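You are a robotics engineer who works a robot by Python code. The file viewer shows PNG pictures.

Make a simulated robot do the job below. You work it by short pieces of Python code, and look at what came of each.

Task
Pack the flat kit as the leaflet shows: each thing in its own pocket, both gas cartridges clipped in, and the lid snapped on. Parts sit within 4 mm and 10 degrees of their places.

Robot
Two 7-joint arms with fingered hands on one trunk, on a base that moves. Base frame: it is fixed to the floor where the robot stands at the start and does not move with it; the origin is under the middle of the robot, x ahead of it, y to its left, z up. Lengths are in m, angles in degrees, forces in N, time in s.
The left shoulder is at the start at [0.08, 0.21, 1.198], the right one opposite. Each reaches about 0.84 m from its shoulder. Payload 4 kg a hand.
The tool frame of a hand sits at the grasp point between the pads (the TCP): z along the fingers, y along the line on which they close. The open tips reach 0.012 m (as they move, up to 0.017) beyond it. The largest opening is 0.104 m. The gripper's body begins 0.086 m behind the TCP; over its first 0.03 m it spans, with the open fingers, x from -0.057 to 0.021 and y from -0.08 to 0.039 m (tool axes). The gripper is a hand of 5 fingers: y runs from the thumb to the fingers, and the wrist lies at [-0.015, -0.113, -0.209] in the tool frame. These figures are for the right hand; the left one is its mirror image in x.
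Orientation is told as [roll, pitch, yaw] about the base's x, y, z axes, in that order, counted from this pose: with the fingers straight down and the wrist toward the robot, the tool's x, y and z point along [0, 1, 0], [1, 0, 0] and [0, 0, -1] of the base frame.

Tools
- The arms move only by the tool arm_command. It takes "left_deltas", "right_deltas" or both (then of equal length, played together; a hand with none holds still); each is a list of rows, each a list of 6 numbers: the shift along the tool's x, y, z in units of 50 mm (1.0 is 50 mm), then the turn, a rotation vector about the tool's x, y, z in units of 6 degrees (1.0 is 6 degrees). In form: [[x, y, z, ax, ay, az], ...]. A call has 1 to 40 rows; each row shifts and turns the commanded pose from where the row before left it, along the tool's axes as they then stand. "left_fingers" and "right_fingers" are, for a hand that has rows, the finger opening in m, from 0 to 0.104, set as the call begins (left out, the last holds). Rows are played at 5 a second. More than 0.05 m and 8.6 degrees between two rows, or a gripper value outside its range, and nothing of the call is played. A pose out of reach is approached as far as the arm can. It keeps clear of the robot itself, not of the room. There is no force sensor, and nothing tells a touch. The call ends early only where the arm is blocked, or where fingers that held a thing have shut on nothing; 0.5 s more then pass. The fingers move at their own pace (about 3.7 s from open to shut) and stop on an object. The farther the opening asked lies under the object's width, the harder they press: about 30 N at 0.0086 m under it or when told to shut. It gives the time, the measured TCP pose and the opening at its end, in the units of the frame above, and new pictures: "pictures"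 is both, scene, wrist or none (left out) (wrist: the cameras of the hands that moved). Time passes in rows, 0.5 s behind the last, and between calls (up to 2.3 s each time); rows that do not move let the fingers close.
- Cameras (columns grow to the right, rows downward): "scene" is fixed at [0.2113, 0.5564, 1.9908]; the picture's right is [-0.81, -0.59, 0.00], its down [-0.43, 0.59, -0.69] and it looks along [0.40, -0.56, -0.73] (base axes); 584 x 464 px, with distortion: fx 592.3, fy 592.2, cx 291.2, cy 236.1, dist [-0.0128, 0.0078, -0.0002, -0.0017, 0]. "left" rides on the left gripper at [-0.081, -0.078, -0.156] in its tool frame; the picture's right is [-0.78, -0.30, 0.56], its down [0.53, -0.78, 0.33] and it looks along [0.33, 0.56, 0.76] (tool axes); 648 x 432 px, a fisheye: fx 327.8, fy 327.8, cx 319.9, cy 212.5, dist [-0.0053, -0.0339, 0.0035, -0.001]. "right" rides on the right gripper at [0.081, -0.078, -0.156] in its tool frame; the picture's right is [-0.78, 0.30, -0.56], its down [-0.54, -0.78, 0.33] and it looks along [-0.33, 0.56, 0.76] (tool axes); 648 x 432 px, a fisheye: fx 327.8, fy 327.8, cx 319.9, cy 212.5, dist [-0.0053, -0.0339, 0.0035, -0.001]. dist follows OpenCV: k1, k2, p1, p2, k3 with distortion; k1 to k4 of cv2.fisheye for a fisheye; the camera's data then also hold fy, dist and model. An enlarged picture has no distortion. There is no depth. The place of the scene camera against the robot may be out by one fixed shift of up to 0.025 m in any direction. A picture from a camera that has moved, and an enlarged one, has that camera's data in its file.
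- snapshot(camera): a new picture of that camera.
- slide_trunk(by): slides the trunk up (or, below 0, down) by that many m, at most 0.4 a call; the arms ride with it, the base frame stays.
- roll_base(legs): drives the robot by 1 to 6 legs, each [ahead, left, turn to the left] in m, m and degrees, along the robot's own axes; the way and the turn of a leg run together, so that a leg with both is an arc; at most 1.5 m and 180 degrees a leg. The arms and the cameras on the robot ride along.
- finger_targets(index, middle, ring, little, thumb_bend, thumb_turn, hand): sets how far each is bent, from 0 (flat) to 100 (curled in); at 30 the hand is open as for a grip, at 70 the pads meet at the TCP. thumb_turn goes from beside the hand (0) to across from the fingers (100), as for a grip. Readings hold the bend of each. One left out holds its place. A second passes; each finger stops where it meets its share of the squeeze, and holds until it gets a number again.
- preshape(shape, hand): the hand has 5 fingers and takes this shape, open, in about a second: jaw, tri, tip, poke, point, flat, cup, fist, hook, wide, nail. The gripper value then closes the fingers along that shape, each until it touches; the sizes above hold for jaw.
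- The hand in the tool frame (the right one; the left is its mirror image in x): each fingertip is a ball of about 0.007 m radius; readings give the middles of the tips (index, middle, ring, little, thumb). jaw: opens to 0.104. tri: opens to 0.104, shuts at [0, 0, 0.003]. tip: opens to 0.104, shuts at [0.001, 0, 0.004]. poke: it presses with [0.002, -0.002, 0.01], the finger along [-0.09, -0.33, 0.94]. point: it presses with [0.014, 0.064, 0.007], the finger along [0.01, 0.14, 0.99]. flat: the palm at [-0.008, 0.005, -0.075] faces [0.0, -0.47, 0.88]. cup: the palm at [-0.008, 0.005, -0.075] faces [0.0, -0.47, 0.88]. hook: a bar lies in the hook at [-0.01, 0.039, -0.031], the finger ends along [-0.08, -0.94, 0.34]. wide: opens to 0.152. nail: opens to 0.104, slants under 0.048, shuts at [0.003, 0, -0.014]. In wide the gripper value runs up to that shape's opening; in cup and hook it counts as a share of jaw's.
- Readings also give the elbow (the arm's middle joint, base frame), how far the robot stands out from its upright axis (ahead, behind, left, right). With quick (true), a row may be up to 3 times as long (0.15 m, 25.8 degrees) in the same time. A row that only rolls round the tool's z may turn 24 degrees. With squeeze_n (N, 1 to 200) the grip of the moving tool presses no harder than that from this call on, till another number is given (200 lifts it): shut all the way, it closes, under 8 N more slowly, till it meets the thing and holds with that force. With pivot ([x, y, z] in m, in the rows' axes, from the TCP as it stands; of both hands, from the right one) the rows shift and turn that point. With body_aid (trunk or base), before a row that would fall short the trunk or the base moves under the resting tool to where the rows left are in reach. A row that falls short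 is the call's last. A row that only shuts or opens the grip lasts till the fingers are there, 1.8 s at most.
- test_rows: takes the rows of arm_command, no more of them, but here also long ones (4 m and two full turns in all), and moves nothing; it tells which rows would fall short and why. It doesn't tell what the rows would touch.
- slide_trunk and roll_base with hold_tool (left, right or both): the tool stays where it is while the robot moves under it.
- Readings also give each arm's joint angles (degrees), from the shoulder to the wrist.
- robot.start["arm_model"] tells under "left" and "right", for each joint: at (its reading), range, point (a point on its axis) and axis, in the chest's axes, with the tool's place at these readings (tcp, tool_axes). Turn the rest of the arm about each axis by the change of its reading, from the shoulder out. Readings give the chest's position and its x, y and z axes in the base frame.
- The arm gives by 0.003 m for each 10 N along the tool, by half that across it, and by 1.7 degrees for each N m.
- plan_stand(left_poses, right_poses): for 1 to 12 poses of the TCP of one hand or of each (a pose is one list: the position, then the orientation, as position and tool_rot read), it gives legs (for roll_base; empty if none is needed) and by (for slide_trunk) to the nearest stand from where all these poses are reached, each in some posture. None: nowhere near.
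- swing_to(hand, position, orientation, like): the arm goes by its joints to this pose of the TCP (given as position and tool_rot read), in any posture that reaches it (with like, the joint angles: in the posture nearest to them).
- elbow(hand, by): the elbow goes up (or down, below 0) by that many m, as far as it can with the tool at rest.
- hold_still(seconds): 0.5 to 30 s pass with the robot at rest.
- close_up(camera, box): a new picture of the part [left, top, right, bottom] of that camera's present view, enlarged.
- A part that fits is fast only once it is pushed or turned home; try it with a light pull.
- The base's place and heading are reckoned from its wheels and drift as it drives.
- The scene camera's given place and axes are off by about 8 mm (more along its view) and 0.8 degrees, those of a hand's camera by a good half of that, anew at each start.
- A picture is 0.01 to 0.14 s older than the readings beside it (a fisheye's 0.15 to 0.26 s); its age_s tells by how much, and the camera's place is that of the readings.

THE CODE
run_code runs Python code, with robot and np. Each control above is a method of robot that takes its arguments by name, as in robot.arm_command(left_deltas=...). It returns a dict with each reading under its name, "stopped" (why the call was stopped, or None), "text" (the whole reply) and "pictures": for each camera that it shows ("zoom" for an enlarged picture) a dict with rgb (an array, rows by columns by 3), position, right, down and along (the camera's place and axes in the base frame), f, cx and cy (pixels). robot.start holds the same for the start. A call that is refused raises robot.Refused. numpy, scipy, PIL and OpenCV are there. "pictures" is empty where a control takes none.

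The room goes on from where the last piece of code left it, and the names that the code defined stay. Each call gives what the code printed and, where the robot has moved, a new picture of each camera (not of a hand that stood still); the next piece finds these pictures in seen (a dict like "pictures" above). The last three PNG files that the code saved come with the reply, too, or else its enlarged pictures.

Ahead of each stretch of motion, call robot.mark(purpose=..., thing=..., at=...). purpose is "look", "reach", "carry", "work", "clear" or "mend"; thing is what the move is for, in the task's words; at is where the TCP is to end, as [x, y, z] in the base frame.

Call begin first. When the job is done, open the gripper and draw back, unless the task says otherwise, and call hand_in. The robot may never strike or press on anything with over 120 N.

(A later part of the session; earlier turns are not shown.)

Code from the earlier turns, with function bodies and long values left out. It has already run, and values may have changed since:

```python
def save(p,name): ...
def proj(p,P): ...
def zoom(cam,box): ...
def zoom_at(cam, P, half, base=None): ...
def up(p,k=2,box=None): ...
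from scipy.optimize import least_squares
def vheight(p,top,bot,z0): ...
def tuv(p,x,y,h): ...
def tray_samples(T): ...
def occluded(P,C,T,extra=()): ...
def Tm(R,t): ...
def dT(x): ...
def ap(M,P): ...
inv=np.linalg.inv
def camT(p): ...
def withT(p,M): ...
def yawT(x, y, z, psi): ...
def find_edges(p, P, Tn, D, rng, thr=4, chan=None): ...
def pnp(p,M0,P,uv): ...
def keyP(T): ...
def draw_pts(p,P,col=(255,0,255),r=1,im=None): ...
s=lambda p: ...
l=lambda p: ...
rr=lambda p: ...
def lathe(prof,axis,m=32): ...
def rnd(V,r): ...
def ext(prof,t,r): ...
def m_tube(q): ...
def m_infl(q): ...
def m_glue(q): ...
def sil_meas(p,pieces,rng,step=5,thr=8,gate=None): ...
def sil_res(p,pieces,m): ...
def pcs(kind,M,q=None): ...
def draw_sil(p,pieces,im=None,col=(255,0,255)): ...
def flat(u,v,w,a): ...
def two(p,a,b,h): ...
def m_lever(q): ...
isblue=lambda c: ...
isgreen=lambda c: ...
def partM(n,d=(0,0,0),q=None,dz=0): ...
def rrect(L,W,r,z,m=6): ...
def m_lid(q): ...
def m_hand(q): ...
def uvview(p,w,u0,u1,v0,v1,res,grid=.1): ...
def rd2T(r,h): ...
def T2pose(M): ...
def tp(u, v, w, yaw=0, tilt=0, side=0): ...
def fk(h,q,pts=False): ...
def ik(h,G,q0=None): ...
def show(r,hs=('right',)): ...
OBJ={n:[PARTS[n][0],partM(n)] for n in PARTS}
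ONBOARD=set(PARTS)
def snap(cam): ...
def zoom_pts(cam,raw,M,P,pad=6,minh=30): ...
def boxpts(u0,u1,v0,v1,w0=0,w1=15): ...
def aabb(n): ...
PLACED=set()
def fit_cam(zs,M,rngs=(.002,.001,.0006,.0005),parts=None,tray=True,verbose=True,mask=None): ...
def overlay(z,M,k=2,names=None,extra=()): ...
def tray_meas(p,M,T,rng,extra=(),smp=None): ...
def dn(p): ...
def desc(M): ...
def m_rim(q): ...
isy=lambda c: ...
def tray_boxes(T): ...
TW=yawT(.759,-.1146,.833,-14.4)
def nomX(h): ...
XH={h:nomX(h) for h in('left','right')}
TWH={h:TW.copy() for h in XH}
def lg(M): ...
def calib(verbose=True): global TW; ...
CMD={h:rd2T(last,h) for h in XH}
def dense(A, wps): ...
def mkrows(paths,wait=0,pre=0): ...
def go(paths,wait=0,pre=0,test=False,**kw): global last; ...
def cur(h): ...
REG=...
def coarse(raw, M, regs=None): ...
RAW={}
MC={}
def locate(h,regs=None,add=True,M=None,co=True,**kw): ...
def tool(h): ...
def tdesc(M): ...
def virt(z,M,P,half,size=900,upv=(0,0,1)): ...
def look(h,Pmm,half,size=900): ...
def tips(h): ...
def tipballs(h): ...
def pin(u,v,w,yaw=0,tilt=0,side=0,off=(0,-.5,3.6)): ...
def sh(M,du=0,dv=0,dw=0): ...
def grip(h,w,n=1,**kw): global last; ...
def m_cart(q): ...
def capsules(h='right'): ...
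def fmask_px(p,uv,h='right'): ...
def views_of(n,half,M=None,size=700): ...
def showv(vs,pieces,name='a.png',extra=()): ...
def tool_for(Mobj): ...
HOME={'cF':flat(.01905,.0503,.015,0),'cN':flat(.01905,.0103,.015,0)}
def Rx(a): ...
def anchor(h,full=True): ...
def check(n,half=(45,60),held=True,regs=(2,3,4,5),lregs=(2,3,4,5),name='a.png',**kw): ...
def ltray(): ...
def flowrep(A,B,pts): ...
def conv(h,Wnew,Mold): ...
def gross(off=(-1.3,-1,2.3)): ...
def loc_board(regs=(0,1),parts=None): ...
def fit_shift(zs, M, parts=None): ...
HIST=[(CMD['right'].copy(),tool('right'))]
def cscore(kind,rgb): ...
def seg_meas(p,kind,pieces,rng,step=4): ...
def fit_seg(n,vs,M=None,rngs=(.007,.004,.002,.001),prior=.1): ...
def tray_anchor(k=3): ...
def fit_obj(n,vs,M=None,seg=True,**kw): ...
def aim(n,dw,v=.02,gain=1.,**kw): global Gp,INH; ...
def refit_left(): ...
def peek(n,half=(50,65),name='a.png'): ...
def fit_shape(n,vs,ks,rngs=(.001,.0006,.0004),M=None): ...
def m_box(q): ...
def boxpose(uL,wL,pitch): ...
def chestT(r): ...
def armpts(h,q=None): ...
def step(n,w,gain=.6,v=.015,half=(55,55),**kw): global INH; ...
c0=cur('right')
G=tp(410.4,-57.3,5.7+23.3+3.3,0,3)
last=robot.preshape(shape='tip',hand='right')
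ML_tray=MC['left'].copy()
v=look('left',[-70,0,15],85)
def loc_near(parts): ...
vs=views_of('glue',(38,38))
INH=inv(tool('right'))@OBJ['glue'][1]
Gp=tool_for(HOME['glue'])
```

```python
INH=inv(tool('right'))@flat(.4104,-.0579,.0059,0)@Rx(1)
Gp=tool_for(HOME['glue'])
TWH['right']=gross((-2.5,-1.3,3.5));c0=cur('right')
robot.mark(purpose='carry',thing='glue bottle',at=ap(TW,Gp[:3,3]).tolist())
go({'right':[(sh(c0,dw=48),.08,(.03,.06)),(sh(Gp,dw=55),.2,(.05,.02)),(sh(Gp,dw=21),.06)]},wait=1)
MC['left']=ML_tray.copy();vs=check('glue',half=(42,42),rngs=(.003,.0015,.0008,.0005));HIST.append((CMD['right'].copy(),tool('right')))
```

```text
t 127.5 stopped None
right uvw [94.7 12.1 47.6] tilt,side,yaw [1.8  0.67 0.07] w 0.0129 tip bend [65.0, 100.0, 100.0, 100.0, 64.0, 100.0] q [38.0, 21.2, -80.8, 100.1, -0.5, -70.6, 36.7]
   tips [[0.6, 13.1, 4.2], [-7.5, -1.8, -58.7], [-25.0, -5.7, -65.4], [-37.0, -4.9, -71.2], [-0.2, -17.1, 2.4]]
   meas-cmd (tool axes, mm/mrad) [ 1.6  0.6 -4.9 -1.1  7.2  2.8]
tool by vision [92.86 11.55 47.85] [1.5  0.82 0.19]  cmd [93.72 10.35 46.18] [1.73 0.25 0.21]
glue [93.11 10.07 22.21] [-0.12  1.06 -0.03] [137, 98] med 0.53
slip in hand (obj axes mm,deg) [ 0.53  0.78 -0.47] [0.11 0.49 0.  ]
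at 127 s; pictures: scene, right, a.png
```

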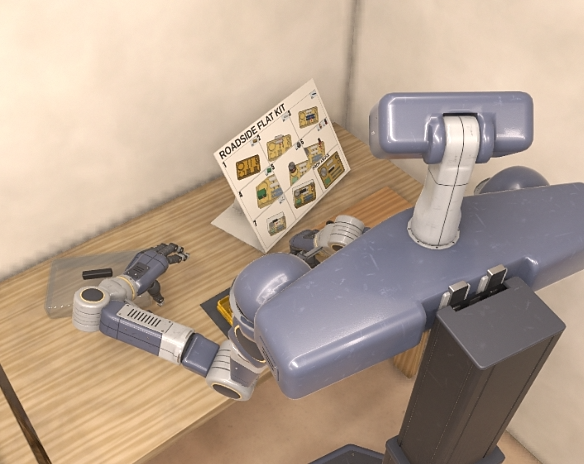

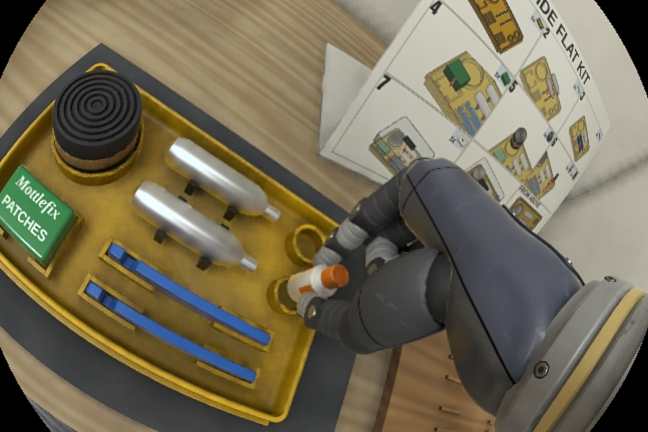

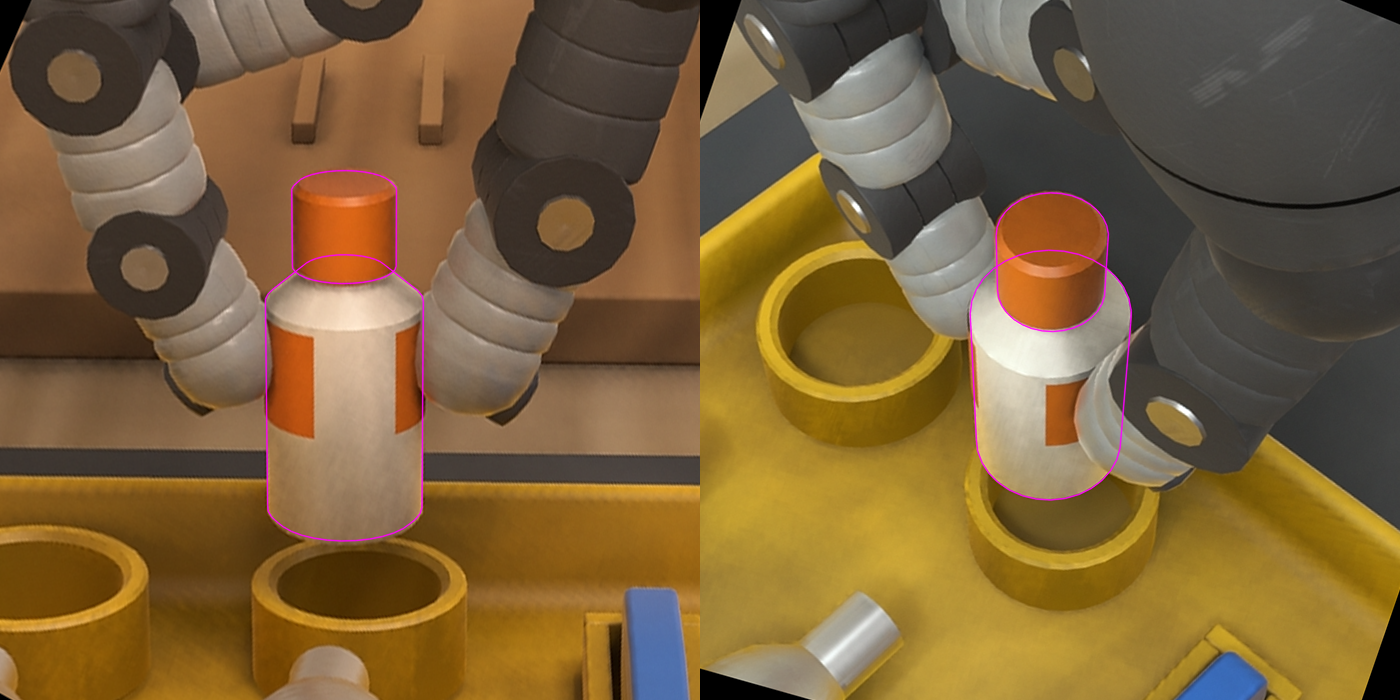

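```python
INH=inv(tool('right'))@OBJ['glue'][1];c=cur('right')
go({'right':[(sh(c,-.2,-1.4,-2),.015,.001),(sh(c,-.2,-1.4,-8.3),.015)]})
vs=check('glue',half=(42,42),rngs=(.0015,.0008,.0005));HIST.append((CMD['right'].copy(),tool('right')));print('by hand',*desc(tool('right')@INH))
```

```text
t 129.2 stopped None
right uvw [95.4 10.2 36.4] tilt,side,yaw [1.8  0.67 0.07] w 0.0139 tip bend [64.0, 100.0, 100.0, 100.0, 63.0, 100.0] q [39.8, 19.6, -82.0, 98.9, -1.7, -68.5, 36.0]
   tips [[-0.7, 13.4, 3.3], [-7.5, -1.8, -58.7], [-25.0, -5.7, -65.4], [-37.0, -4.9, -71.2], [-0.1, -15.5, 3.3]]
   meas-cmd (tool axes, mm/mrad) [ 0.7  0.  -2.  -1.1  7.2  2.8]
tool by vision [91.91 10.24 37.42] [1.07 0.62 0.15]  cmd [93.52  8.95 37.88] [1.73 0.25 0.21]
glue [92.83  8.35 11.71] [-2.01  1.11 -0.07] [141, 84] med 0.45
slip in hand (obj axes mm,deg) [ 0.58 -0.22 -0.07] [-1.46  0.25 -0.  ]
by hand [92.25  8.57 11.79] [-0.55  0.86 -0.07]
at 129 s; pictures: scene, right, a.png
```

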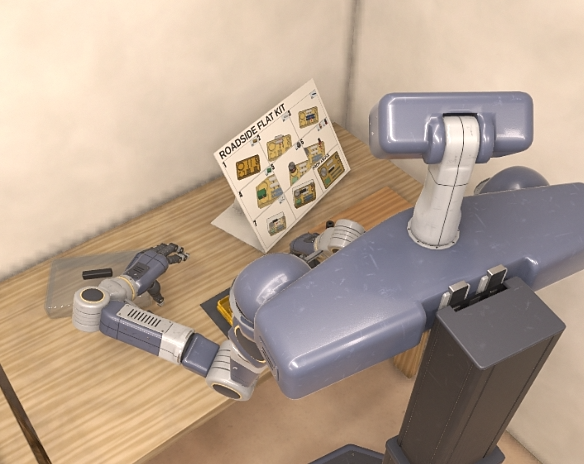

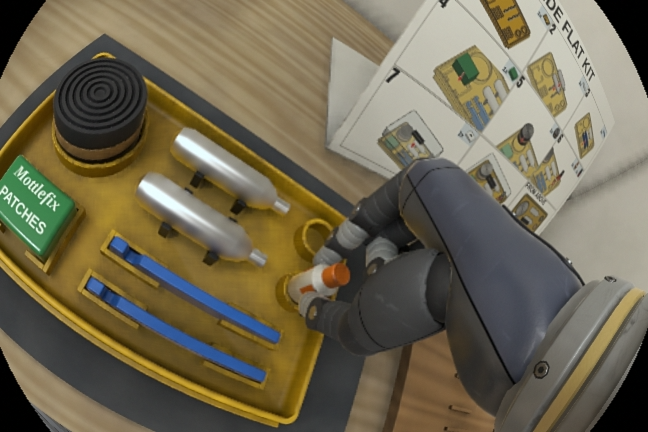

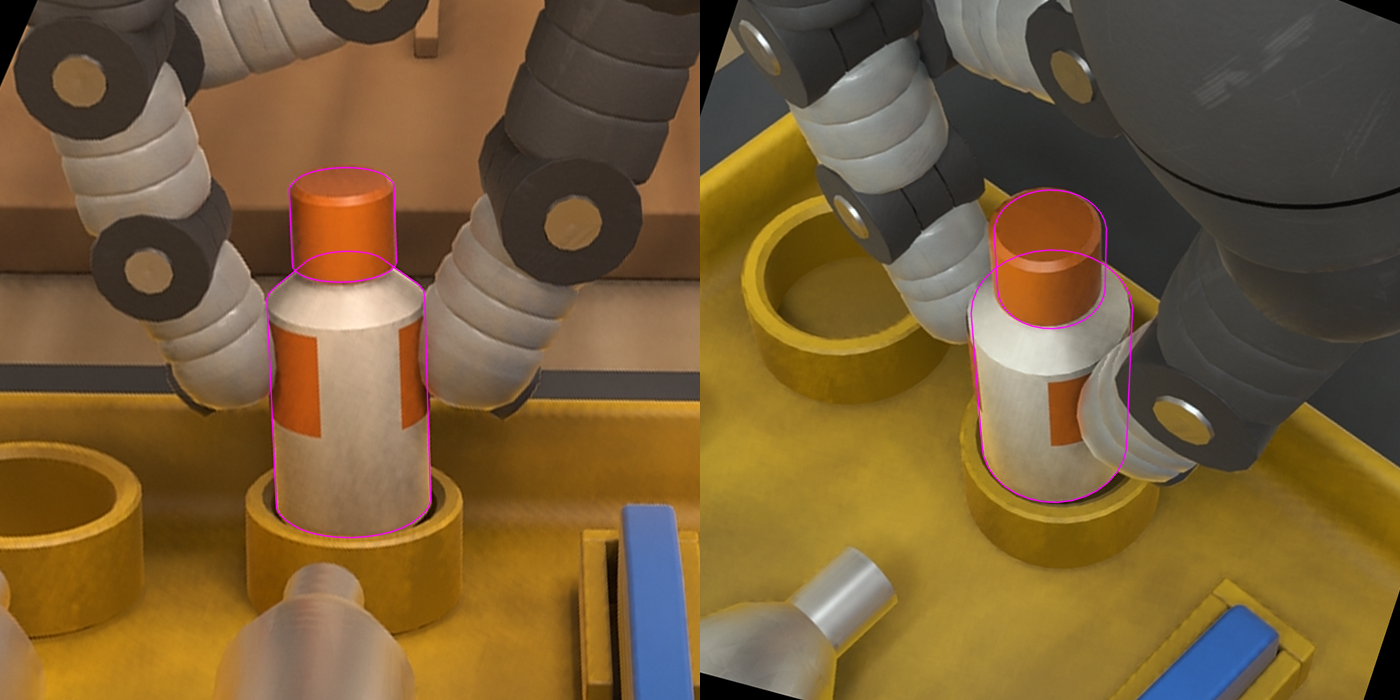

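```python
INH=inv(tool('right'))@OBJ['glue'][1];c=cur('right')
go({'right':[(sh(c,1,-.4,-.3),.008,.0005),(sh(c,1,-.8,-4),.01)]})
vs=peek('glue',(42,42))
```

```text
t 130.1 stopped None
right uvw [95.3  9.2 31.8] tilt,side,yaw [1.8  0.67 0.07] w 0.0139 tip bend [64.0, 100.0, 100.0, 100.0, 63.0, 100.0] q [40.9, 18.8, -82.7, 98.6, -2.2, -67.7, 35.6]
   tips [[-0.7, 13.4, 3.3], [-7.5, -1.8, -58.7], [-25.0, -5.7, -65.4], [-37.0, -4.9, -71.2], [-0.1, -15.5, 3.3]]
   meas-cmd (tool axes, mm/mrad) [ 1.7 -0.2 -1.4 -1.1  7.2  2.8]
tool by vision [93.61  8.77 33.52] [1.42 0.75 0.18]  cmd [94.52  8.15 33.88] [1.73 0.25 0.21]
by hand [94.48  7.04  7.8 ] [-1.67  1.23 -0.04]
at 130 s; pictures: scene, right, a.png
```

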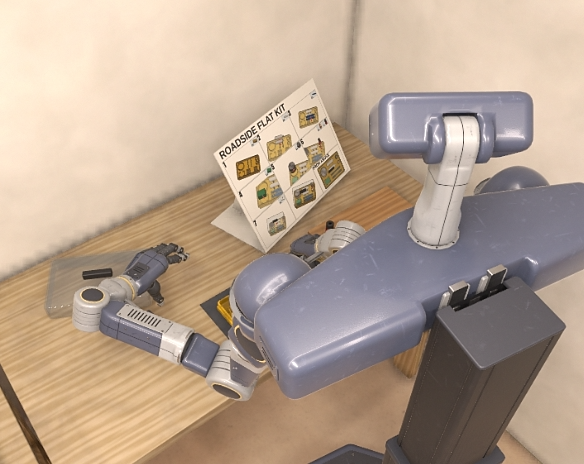

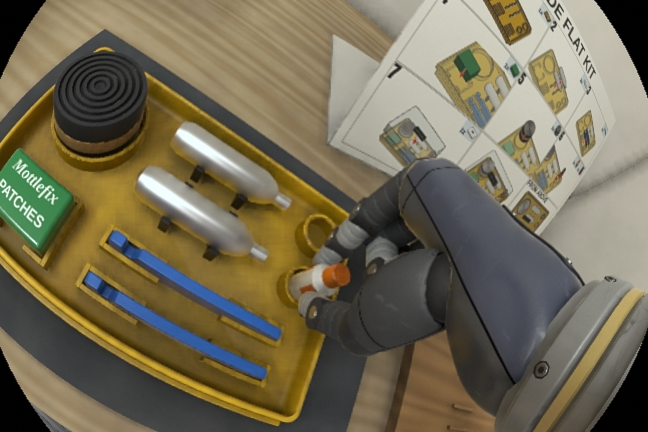

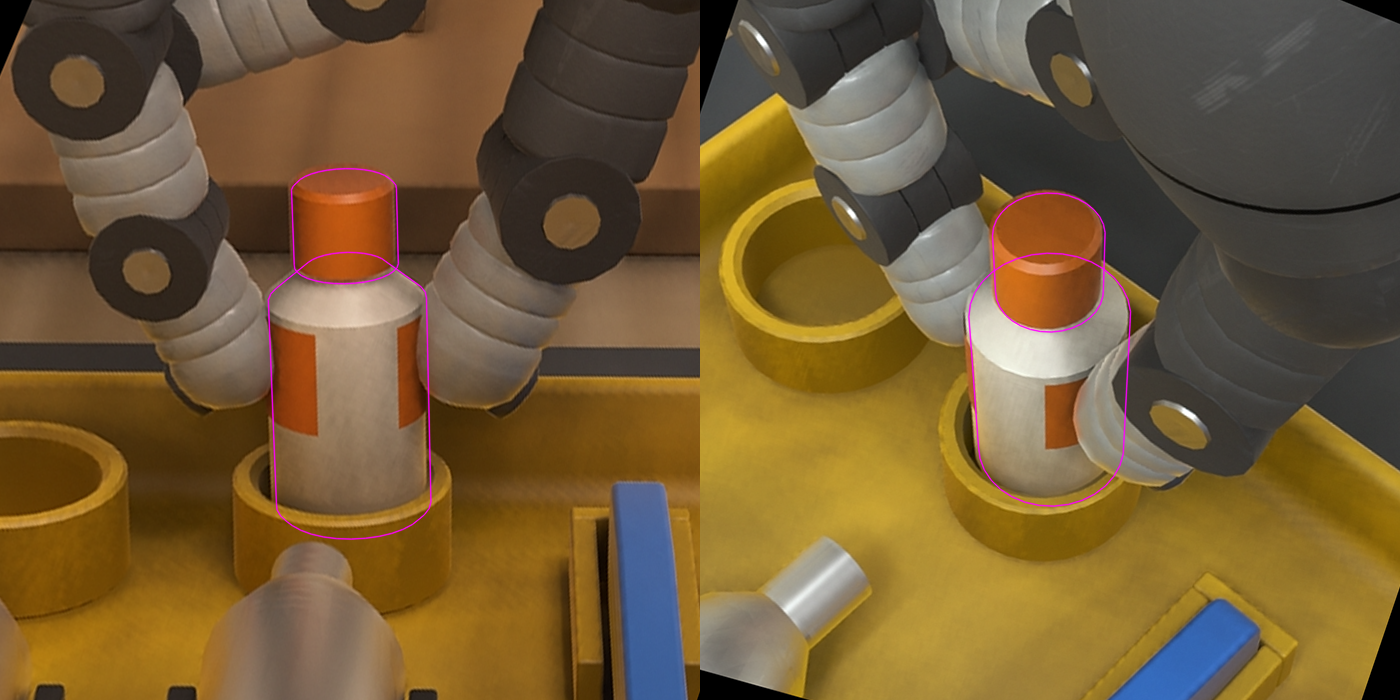

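```python
go({'right':[(sh(cur('right'),-.3,.5,-6.3),.015)]})
vs=peek('glue',(42,42),'c.png');HIST.append((CMD['right'].copy(),tool('right')))
if (tool('right')@INH)[2,3]<.0035:
    c0=cur('right')
    robot.mark(purpose='clear',thing='glue bottle',at=(CMD['right'][:3,3]+[0,0,.05]).tolist())
    grip('right',0.034)
    PLACED.add('glue');OBJ['glue'][1]=sh(HOME['glue'],dw=.3)
    TWH['right']=gross((-1.2,-.6,2.6));c0=cur('right')
    G=tp(251.7,88.9,5.4+34.3+3.3,25,2)@Tm(np.eye(3),[0,.0013,0])
    robot.mark(purpose='reach',thing='inflator head',at=ap(TW,G[:3,3]).tolist())
    go({'right':[(sh(c0,dw=68),.08,(.025,.04)),(sh(G,dw=50),.18,(.04,.022)),(G,.05)]},wait=1)
    refit_left();ML_tray=MC['left'].copy();v=look('left',[94,20,22],45);save(draw_sil(v,pcs(*OBJ['glue'])),'b.png')
    loc_near(['infl'])
    vs=views_of('infl',(45,45));showv(vs,pcs(*OBJ['infl']),extra=tipballs('right'));print(tips('right')[[0,4]]*1000,desc(inv(tool('right'))@OBJ['infl'][1]))
```

```text
t 131.1 stopped None
right uvw [95.9  8.7 27.1] tilt,side,yaw [1.8  0.67 0.07] w 0.0142 tip bend [64.0, 100.0, 100.0, 100.0, 63.0, 100.0] q [42.4, 17.8, -83.6, 97.9, -2.7, -66.4, 34.9]
   tips [[-0.7, 13.4, 3.3], [-7.5, -1.8, -58.7], [-25.0, -5.7, -65.4], [-37.0, -4.9, -71.2], [0.6, -15.7, 2.0]]
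   meas-cmd (tool axes, mm/mrad) [ 0.9 -1.1 -3.1 -1.1  7.2  2.8]
tool by vision [94.4   8.64 27.39] [1.35 0.54 0.11]  cmd [94.22  8.65 27.58] [1.73 0.25 0.21]
by hand [95.36  6.88  1.68] [-1.74  1.03 -0.11]
t 132.6 stopped None
right uvw [97.1  8.  26.9] tilt,side,yaw [1.8  0.67 0.07] w 0.0346 tip bend [56.0, 93.0, 96.0, 97.0, 56.0, 100.0] q [42.4, 17.8, -83.7, 97.9, -2.7, -66.5, 34.9]
   tips [[-0.3, 24.7, 3.8], [-9.1, -3.6, -47.6], [-25.0, -5.6, -56.2], [-37.0, -7.9, -62.9], [0.2, -24.7, 2.4]]
t 135.8 stopped None
right uvw [250.9  89.1  43.1] tilt,side,yaw [ 2.47  0.09 24.95] w 0.0346 tip bend [56.0, 93.0, 95.0, 96.0, 56.0, 100.0] q [47.3, 41.1, -70.2, 76.5, 52.0, -55.2, -21.9]
   tips [[-0.3, 24.7, 3.8], [-9.1, -3.6, -47.6], [-25.5, -6.6, -56.1], [-36.1, -8.0, -62.2], [0.2, -24.7, 2.4]]
   meas-cmd (tool axes, mm/mrad) [ 2.  -0.7 -2.6 -8.1  1.6  0.9]
tool by vision [251.25  90.75  42.11] [ 2.15  0.25 24.72] cmd [251.15  90.08  43.05] [ 2. -0. 25.] 0.25
left aim [-0.1  0.1 -0.4] 0.24
[[241.1283 113.4223  39.2323]
 [261.336   68.3223  38.7829]] (array([ 0.22, -3.22, 36.6 ]), array([ 178.15,    1.12, -155.56]))
at 136 s; pictures: scene, right, c.png, b.png, a.png
```

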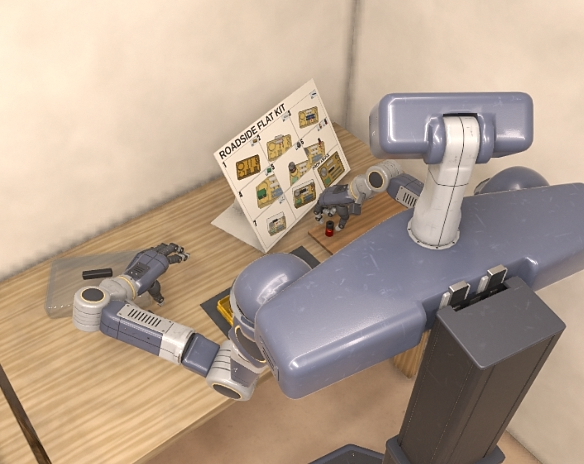

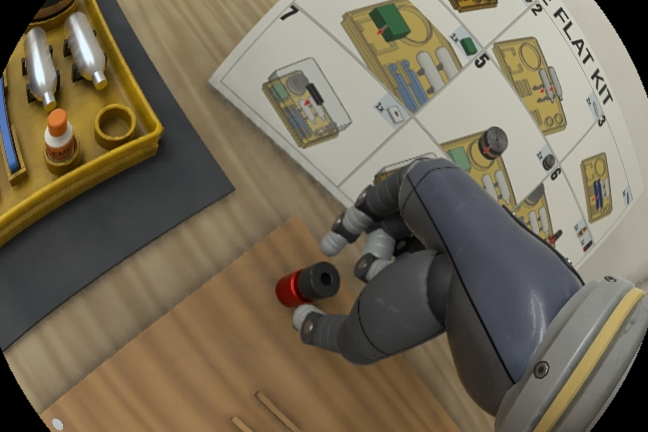

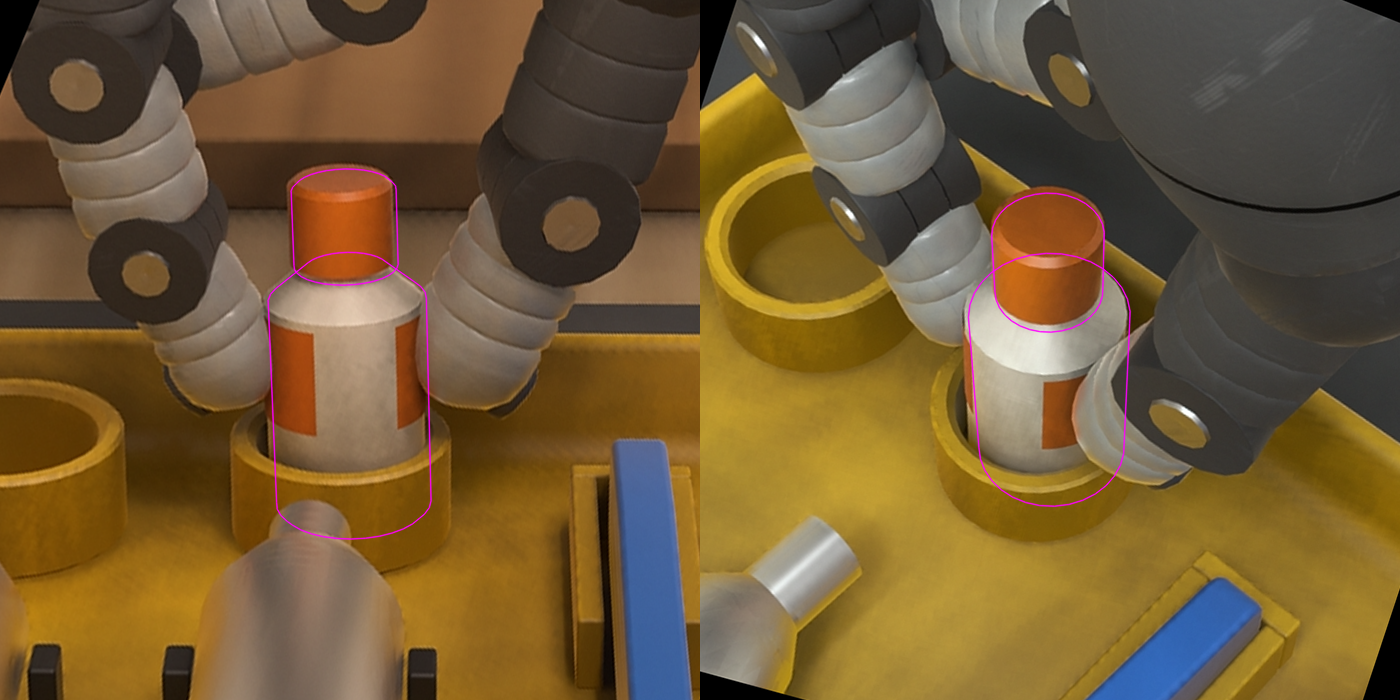

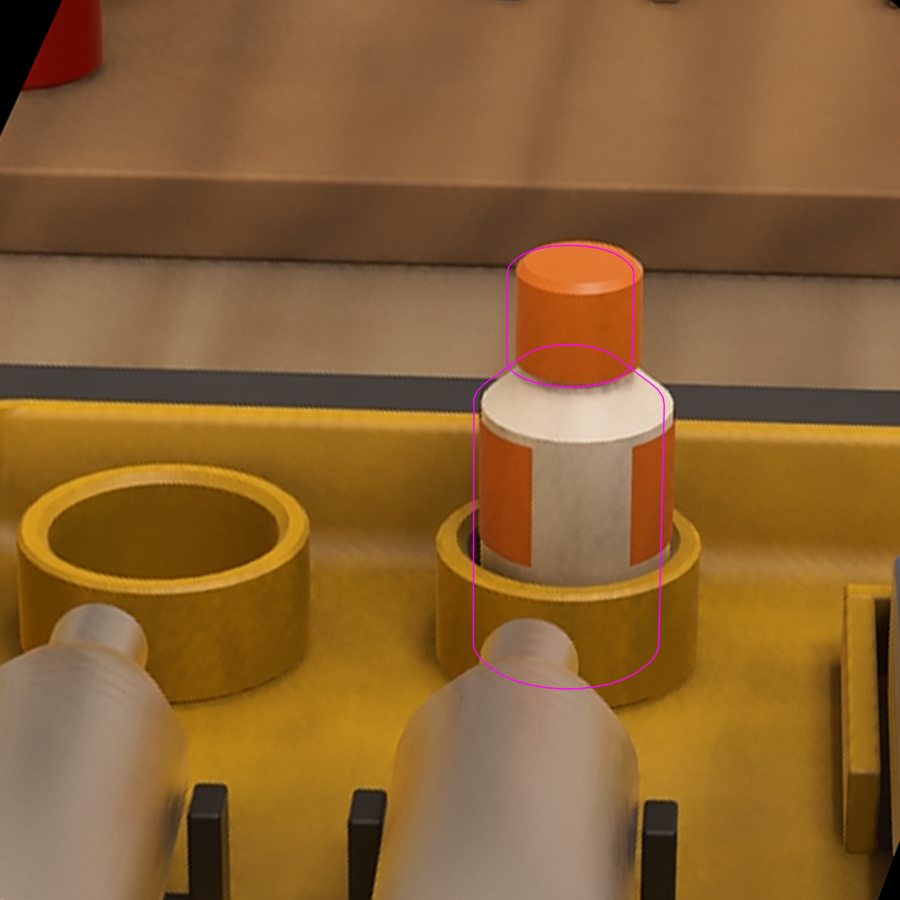

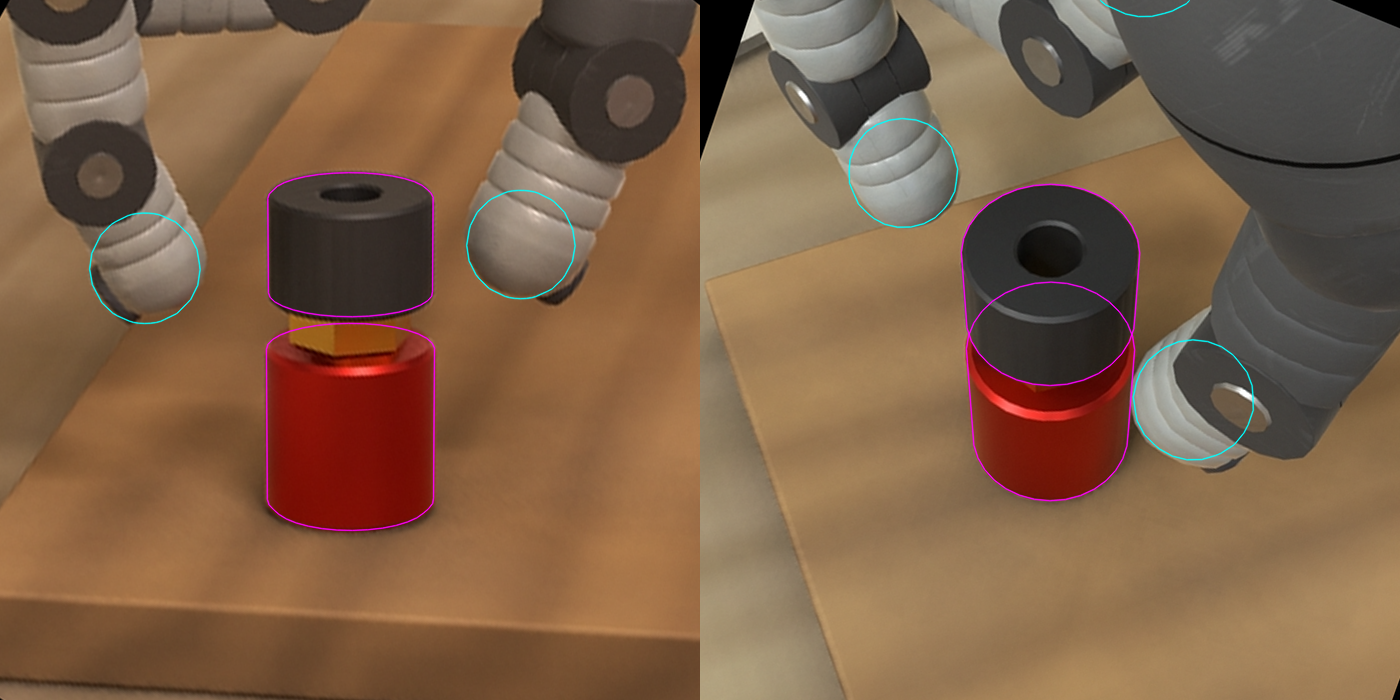

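```python
grip('right',0.0,squeeze_n=7)
vs=views_of('infl',(38,38));OBJ['infl'][1]=fit_obj('infl',vs,rngs=(.003,.0015,.0008,.0005));showv(vs,pcs(*OBJ['infl']),'b.png',extra=tipballs('right'))
ONBOARD.discard('infl')
INH=inv(tool('right'))@OBJ['infl'][1];print('in hand',*desc(INH));Gp=tool_for(HOME['infl']);print(tdesc(Gp))
if .012<last['right_width']<.024 and abs(tdesc(Gp)[1][:2]).max()<6:
    TWH['right']=gross((-2.8,-.4,3.8));c0=cur('right')
    robot.mark(purpose='carry',thing='inflator head',at=ap(TW,Gp[:3,3]).tolist())
    go({'right':[(sh(c0,dw=40),.08,(.025,.04)),(sh(Gp,dw=46),.16,(.035,.015)),(sh(Gp,dw=21),.06)]},wait=1)
    MC['left']=ML_tray.copy();vs=check('infl',half=(42,42),rngs=(.003,.0015,.0008,.0005));HIST.append((CMD['right'].copy(),tool('right')))
```

```text
t 137.5 stopped None
right uvw [250.9  89.1  43. ] tilt,side,yaw [ 2.47  0.09 24.95] w 0.0186 tip bend [65.0, 96.0, 99.0, 99.0, 62.0, 100.0] q [47.3, 41.1, -70.2, 76.5, 52.0, -55.2, -21.8]
   tips [[0.6, 13.0, 4.5], [-8.5, -2.6, -52.6], [-24.7, -7.3, -61.3], [-35.3, -8.2, -65.8], [0.7, -18.2, 2.9]]
infl [253.88  88.64   5.29] [-1.94 -1.91  0.29] [202, 85] med 0.62
in hand [-1.67 -4.39 36.67] [ 176.21    3.02 -155.65]
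(array([92.31, 50.07, 36.93]), array([ 4.7 ,  1.19, 24.49]))
t 140.0 stopped None
right uvw [95.2 51.1 55.8] tilt,side,yaw [ 4.67  1.19 24.35] w 0.0169 tip bend [64.0, 100.0, 100.0, 100.0, 62.0, 100.0] q [38.2, 31.3, -76.2, 92.5, 27.9, -57.7, 6.0]
   tips [[0.0, 14.1, 4.2], [-9.0, -2.0, -59.3], [-24.9, -4.2, -65.3], [-37.3, -4.6, -70.7], [-0.6, -17.2, 1.9]]
   meas-cmd (tool axes, mm/mrad) [-0.3  0.7 -1.6  0.6 -0.1  2.5]
tool by vision [94.55 50.49 56.23] [ 4.36  1.19 24.37]  cmd [92.31 50.07 57.93] [ 4.7   1.19 24.49]
infl [94.34 51.03 18.97] [ 1.05  1.99 -0.11] [170, 117] med 0.58
slip in hand (obj axes mm,deg) [-1.69  1.62 -0.33] [1.36 2.12 0.02]
at 140 s; pictures: scene, right, b.png, a.png
```

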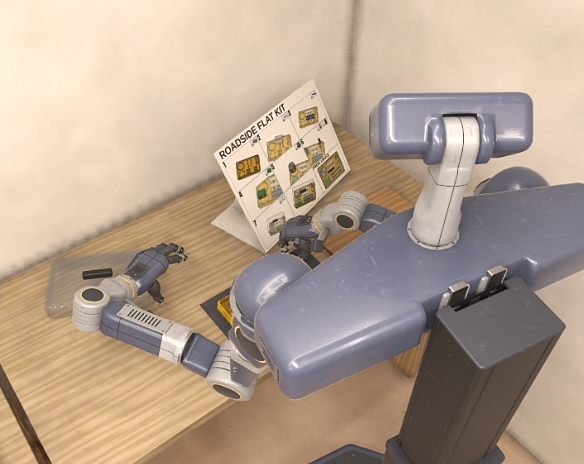

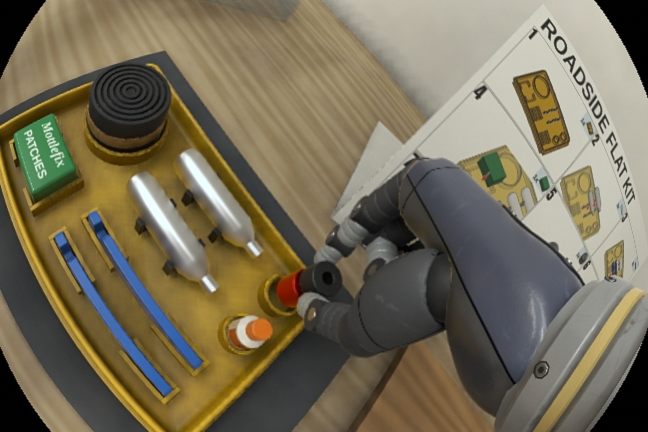

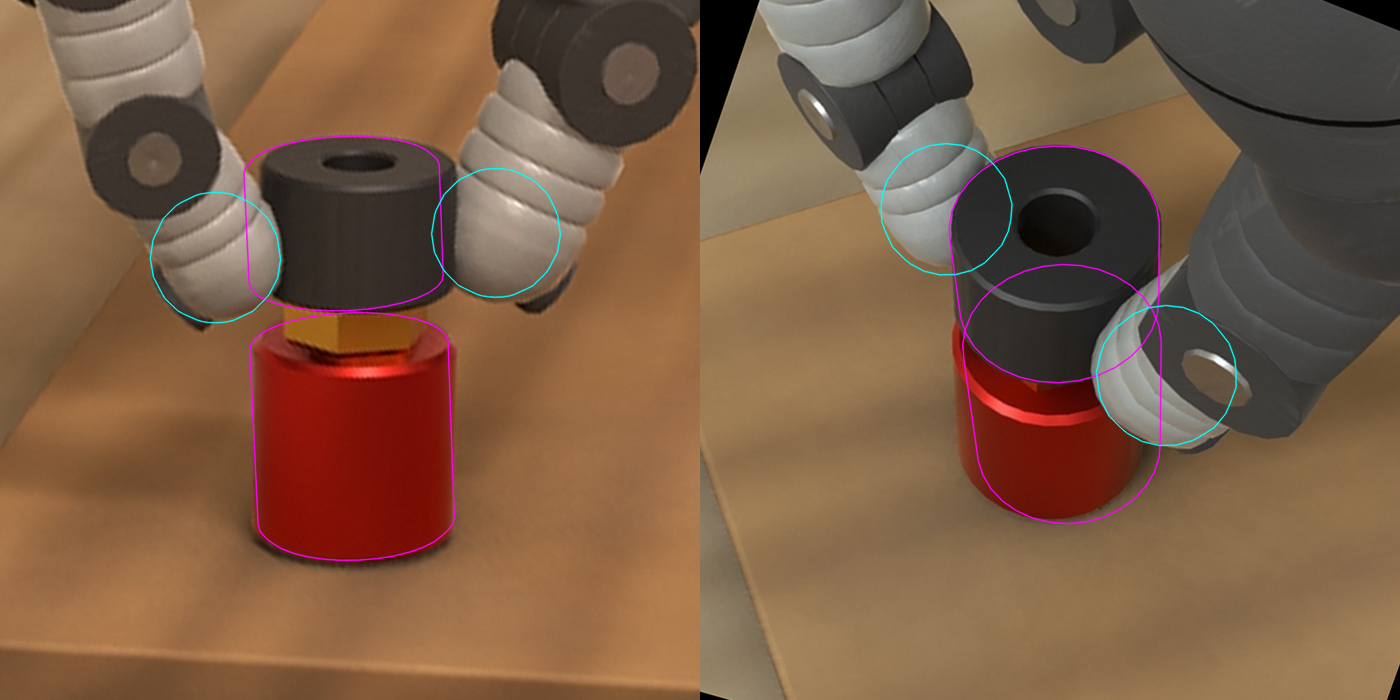

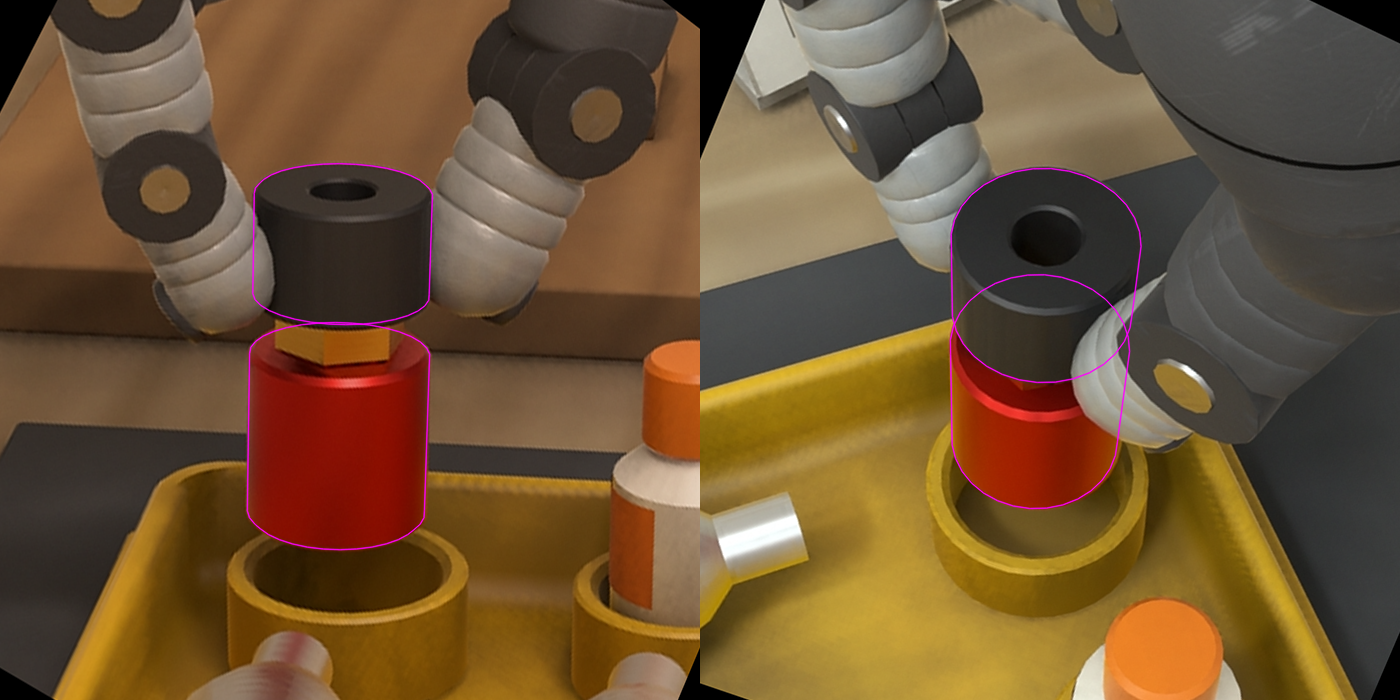

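```python
OBJ['infl'][1]=fit_shape('infl',vs,['r','r2','h'])
aim('infl',14,v=.015,gain=.9)
vs=check('infl',half=(42,42),rngs=(.002,.001,.0005));HIST.append((CMD['right'].copy(),tool('right')));print('by hand',*desc(tool('right')@INH))
```

```text
infl [94.73 51.13 18.82] [1.27 1.04 3.49] {'r': 10.99, 'r2': 10.79, 'h': 41.82} [222, 146] 0.26
t 142.1 stopped None
right uvw [94.4 50.4 50.3] tilt,side,yaw [ 2.97  0.6  20.98] w 0.0169 tip bend [64.0, 100.0, 100.0, 100.0, 62.0, 100.0] q [35.6, 30.5, -75.3, 92.4, 23.1, -60.1, 11.4]
   tips [[0.0, 14.1, 4.2], [-9.0, -2.0, -59.3], [-24.9, -4.2, -65.3], [-37.3, -4.6, -70.7], [-0.6, -17.2, 1.9]]
   meas-cmd (tool axes, mm/mrad) [-1.1  0.6 -0.9  3.  -1.4  0.1]
tool by vision [91.52 49.09 53.36] [ 2.96  0.33 20.96]  cmd [92.97 49.51 51.41] [ 2.81  0.67 20.87]
infl [92.53 49.19 15.71] [0.06 0.1  0.1 ] [171, 115] med 0.41
slip in hand (obj axes mm,deg) [-0.06  0.12 -0.25] [-0.2   0.37 -0.  ]
by hand [92.59 49.07 15.96] [ 0.26 -0.27  0.1 ]
at 142 s; pictures: scene, right, a.png
```

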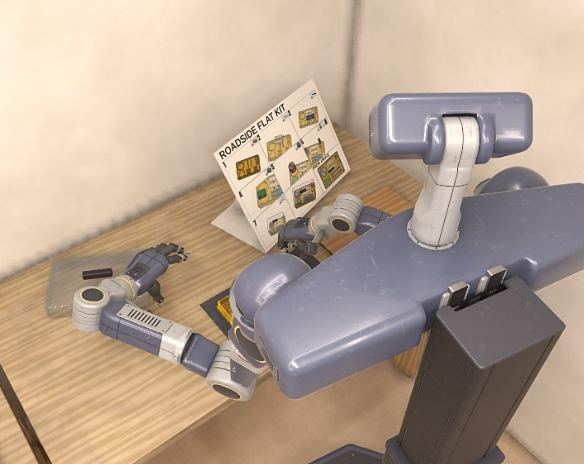

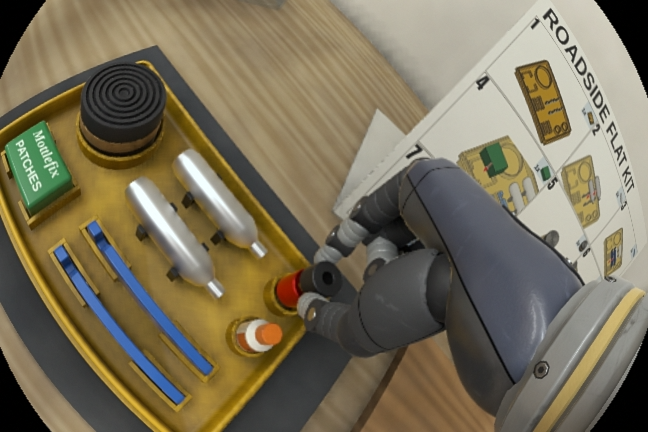

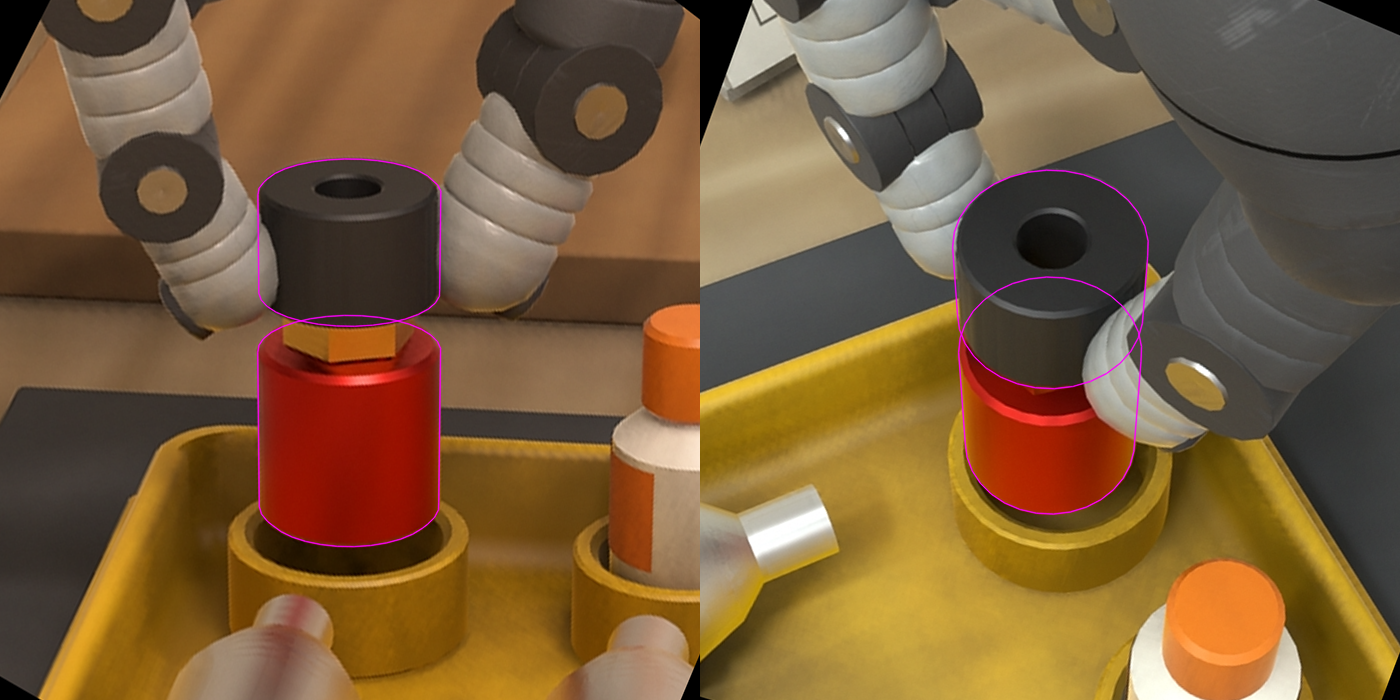

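```python
step('infl',11,.45,v=.01)
vs=check('infl',half=(42,42),rngs=(.0015,.0008,.0005));print('by hand',*desc(tool('right')@INH))
```

```text
t 143.0 stopped None
right uvw [94.4 48.7 47.6] tilt,side,yaw [ 2.97  0.6  20.98] w 0.0168 tip bend [64.0, 100.0, 100.0, 100.0, 62.0, 100.0] q [36.3, 30.0, -75.6, 92.0, 23.0, -59.3, 10.8]
   tips [[0.0, 14.1, 4.2], [-9.0, -2.0, -59.3], [-24.9, -4.2, -65.3], [-37.3, -4.6, -70.7], [-0.6, -17.2, 1.9]]
   meas-cmd (tool axes, mm/mrad) [-0.  -0.8 -3.   3.  -1.4  0.1]
tool by vision [93.17 48.6  48.38] [ 2.87  0.55 21.  ]  cmd [93.5  49.51 46.71] [ 2.81  0.67 20.87]
infl [93.92 48.54 10.64] [0.13 0.66 0.13] [174, 114] med 0.6
slip in hand (obj axes mm,deg) [-0.15 -0.06 -0.08] [ 0.22  0.38 -0.  ]
by hand [94.07 48.59 10.72] [-0.1   0.28  0.13]
at 143 s; pictures: scene, right, a.png
```

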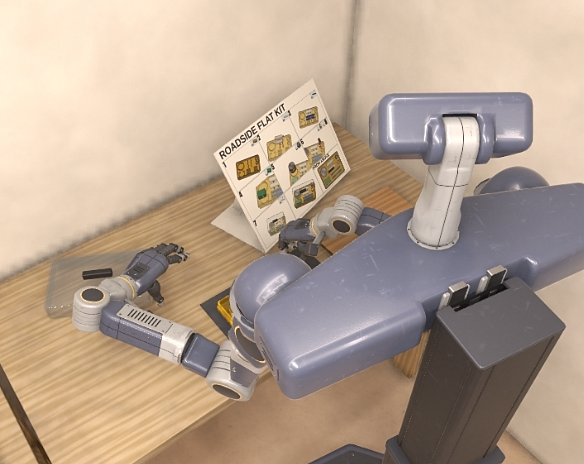

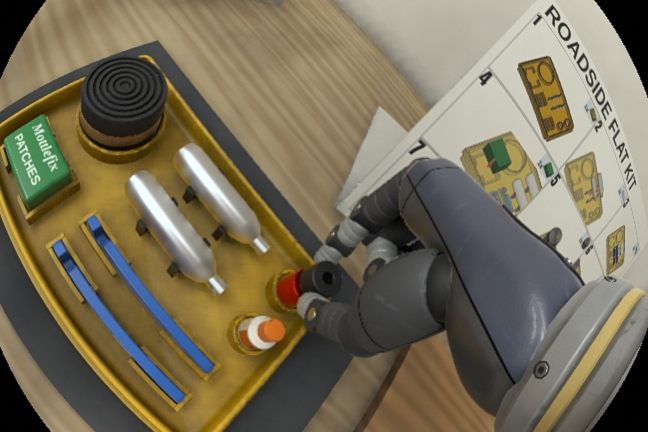

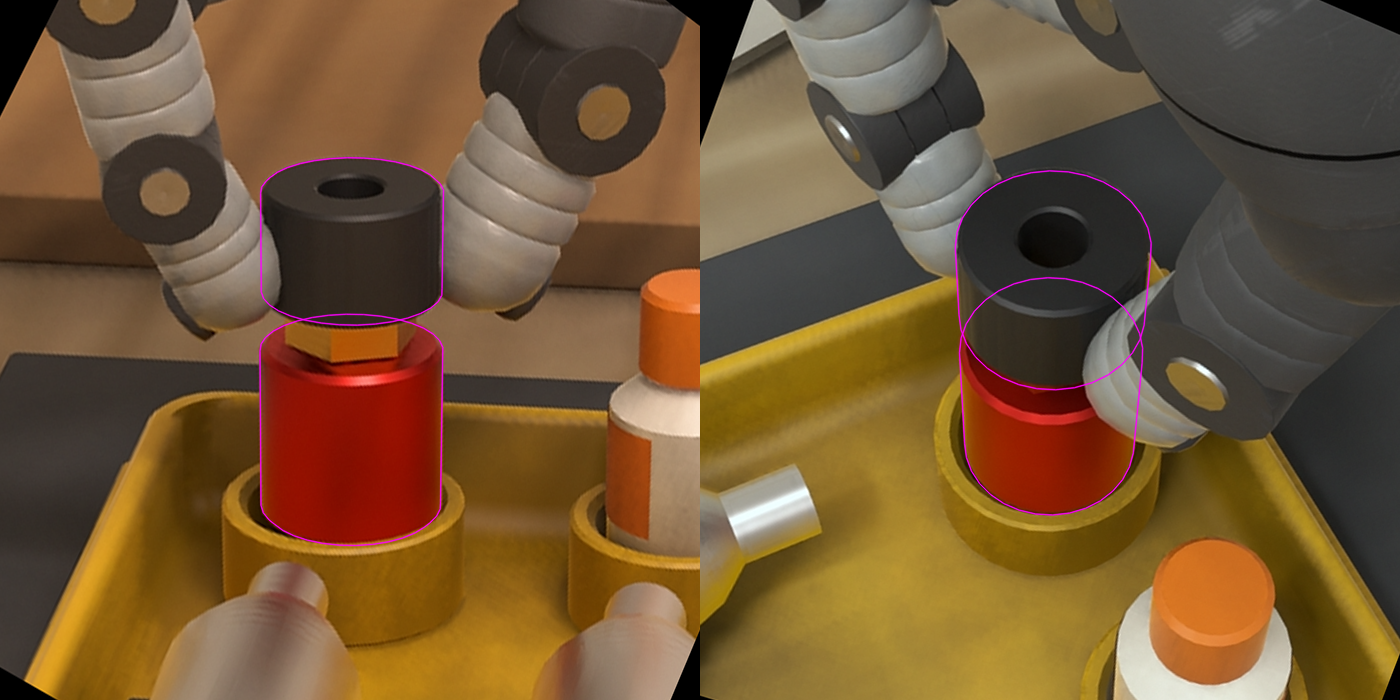

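```python
go({'right':[(sh(cur('right'),-.3,.4,-9.7),.018)]})
vs=peek('infl',(42,42),'c.png');HIST.append((CMD['right'].copy(),tool('right')))
if (tool('right')@INH)[2,3]<.003:
    robot.mark(purpose='clear',thing='inflator head',at=ap(TW,[.26,.01,.1]).tolist())
    grip('right',0.031)
    PLACED.add('infl');OBJ['infl'][1]=sh(HOME['infl'],dw=.3)
    vs=views_of('infl',(50,50));showv(vs,pcs(*OBJ['infl'])+pcs(*OBJ['glue']))
RW=tp(255,15,100,58,18);Mc=RW@XH['right'];print(Mc[:3,3],proj(withT(RAW['right'],Mc),[[0,0,.06],[-.12,-.08,0],[-.12,.08,.05],[.12,-.08,0],[.12,.08,0],[.12,.08,.06],[-.3,.3,.06]]).round(0))
print('left',tdesc(tool('left')),tdesc(cur('left')))
```

```text
t 143.9 stopped None
right uvw [93.9 49.7 38. ] tilt,side,yaw [ 2.97  0.6  20.98] w 0.0168 tip bend [64.0, 100.0, 100.0, 100.0, 62.0, 100.0] q [36.0, 29.2, -75.9, 90.5, 22.3, -57.7, 10.6]
   tips [[0.0, 14.1, 4.2], [-9.0, -2.0, -59.3], [-24.9, -4.2, -65.3], [-37.3, -4.6, -70.7], [-0.6, -17.2, 1.9]]
   meas-cmd (tool axes, mm/mrad) [ 0.  -0.2 -3.1  3.  -1.4  0.1]
tool by vision [91.63 48.74 39.05] [ 2.9   0.23 20.9 ]  cmd [93.2  49.91 37.01] [ 2.81  0.67 20.87]
by hand [92.72 48.82  1.39] [ 0.04 -0.01  0.03]
t 145.4 stopped None
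right uvw [93.3 49.8 36.1] tilt,side,yaw [ 3.17  0.6  21.08] w 0.0313 tip bend [57.0, 95.0, 96.0, 97.0, 57.0, 100.0] q [36.1, 29.2, -75.9, 90.4, 22.4, -57.6, 10.4]
   tips [[-0.2, 23.0, 4.1], [-9.1, -3.6, -50.1], [-25.3, -6.9, -56.2], [-37.2, -7.5, -62.6], [0.2, -23.6, 2.8]]
[ 0.3107 -0.1185  0.2226] [[214.  72.]
 [139.  46.]
 [251.  53.]
 [118. 178.]
 [267. 203.]
 [300. 168.]
 [323.  49.]]
left (array([-196.44,  120.53,  122.91]), array([ 31.67,  -0.09, -67.83])) (array([-191.63,  120.92,  120.69]), array([ 32.06,   0.16, -68.05]))
at 145 s; pictures: scene, right, c.png, a.png
```

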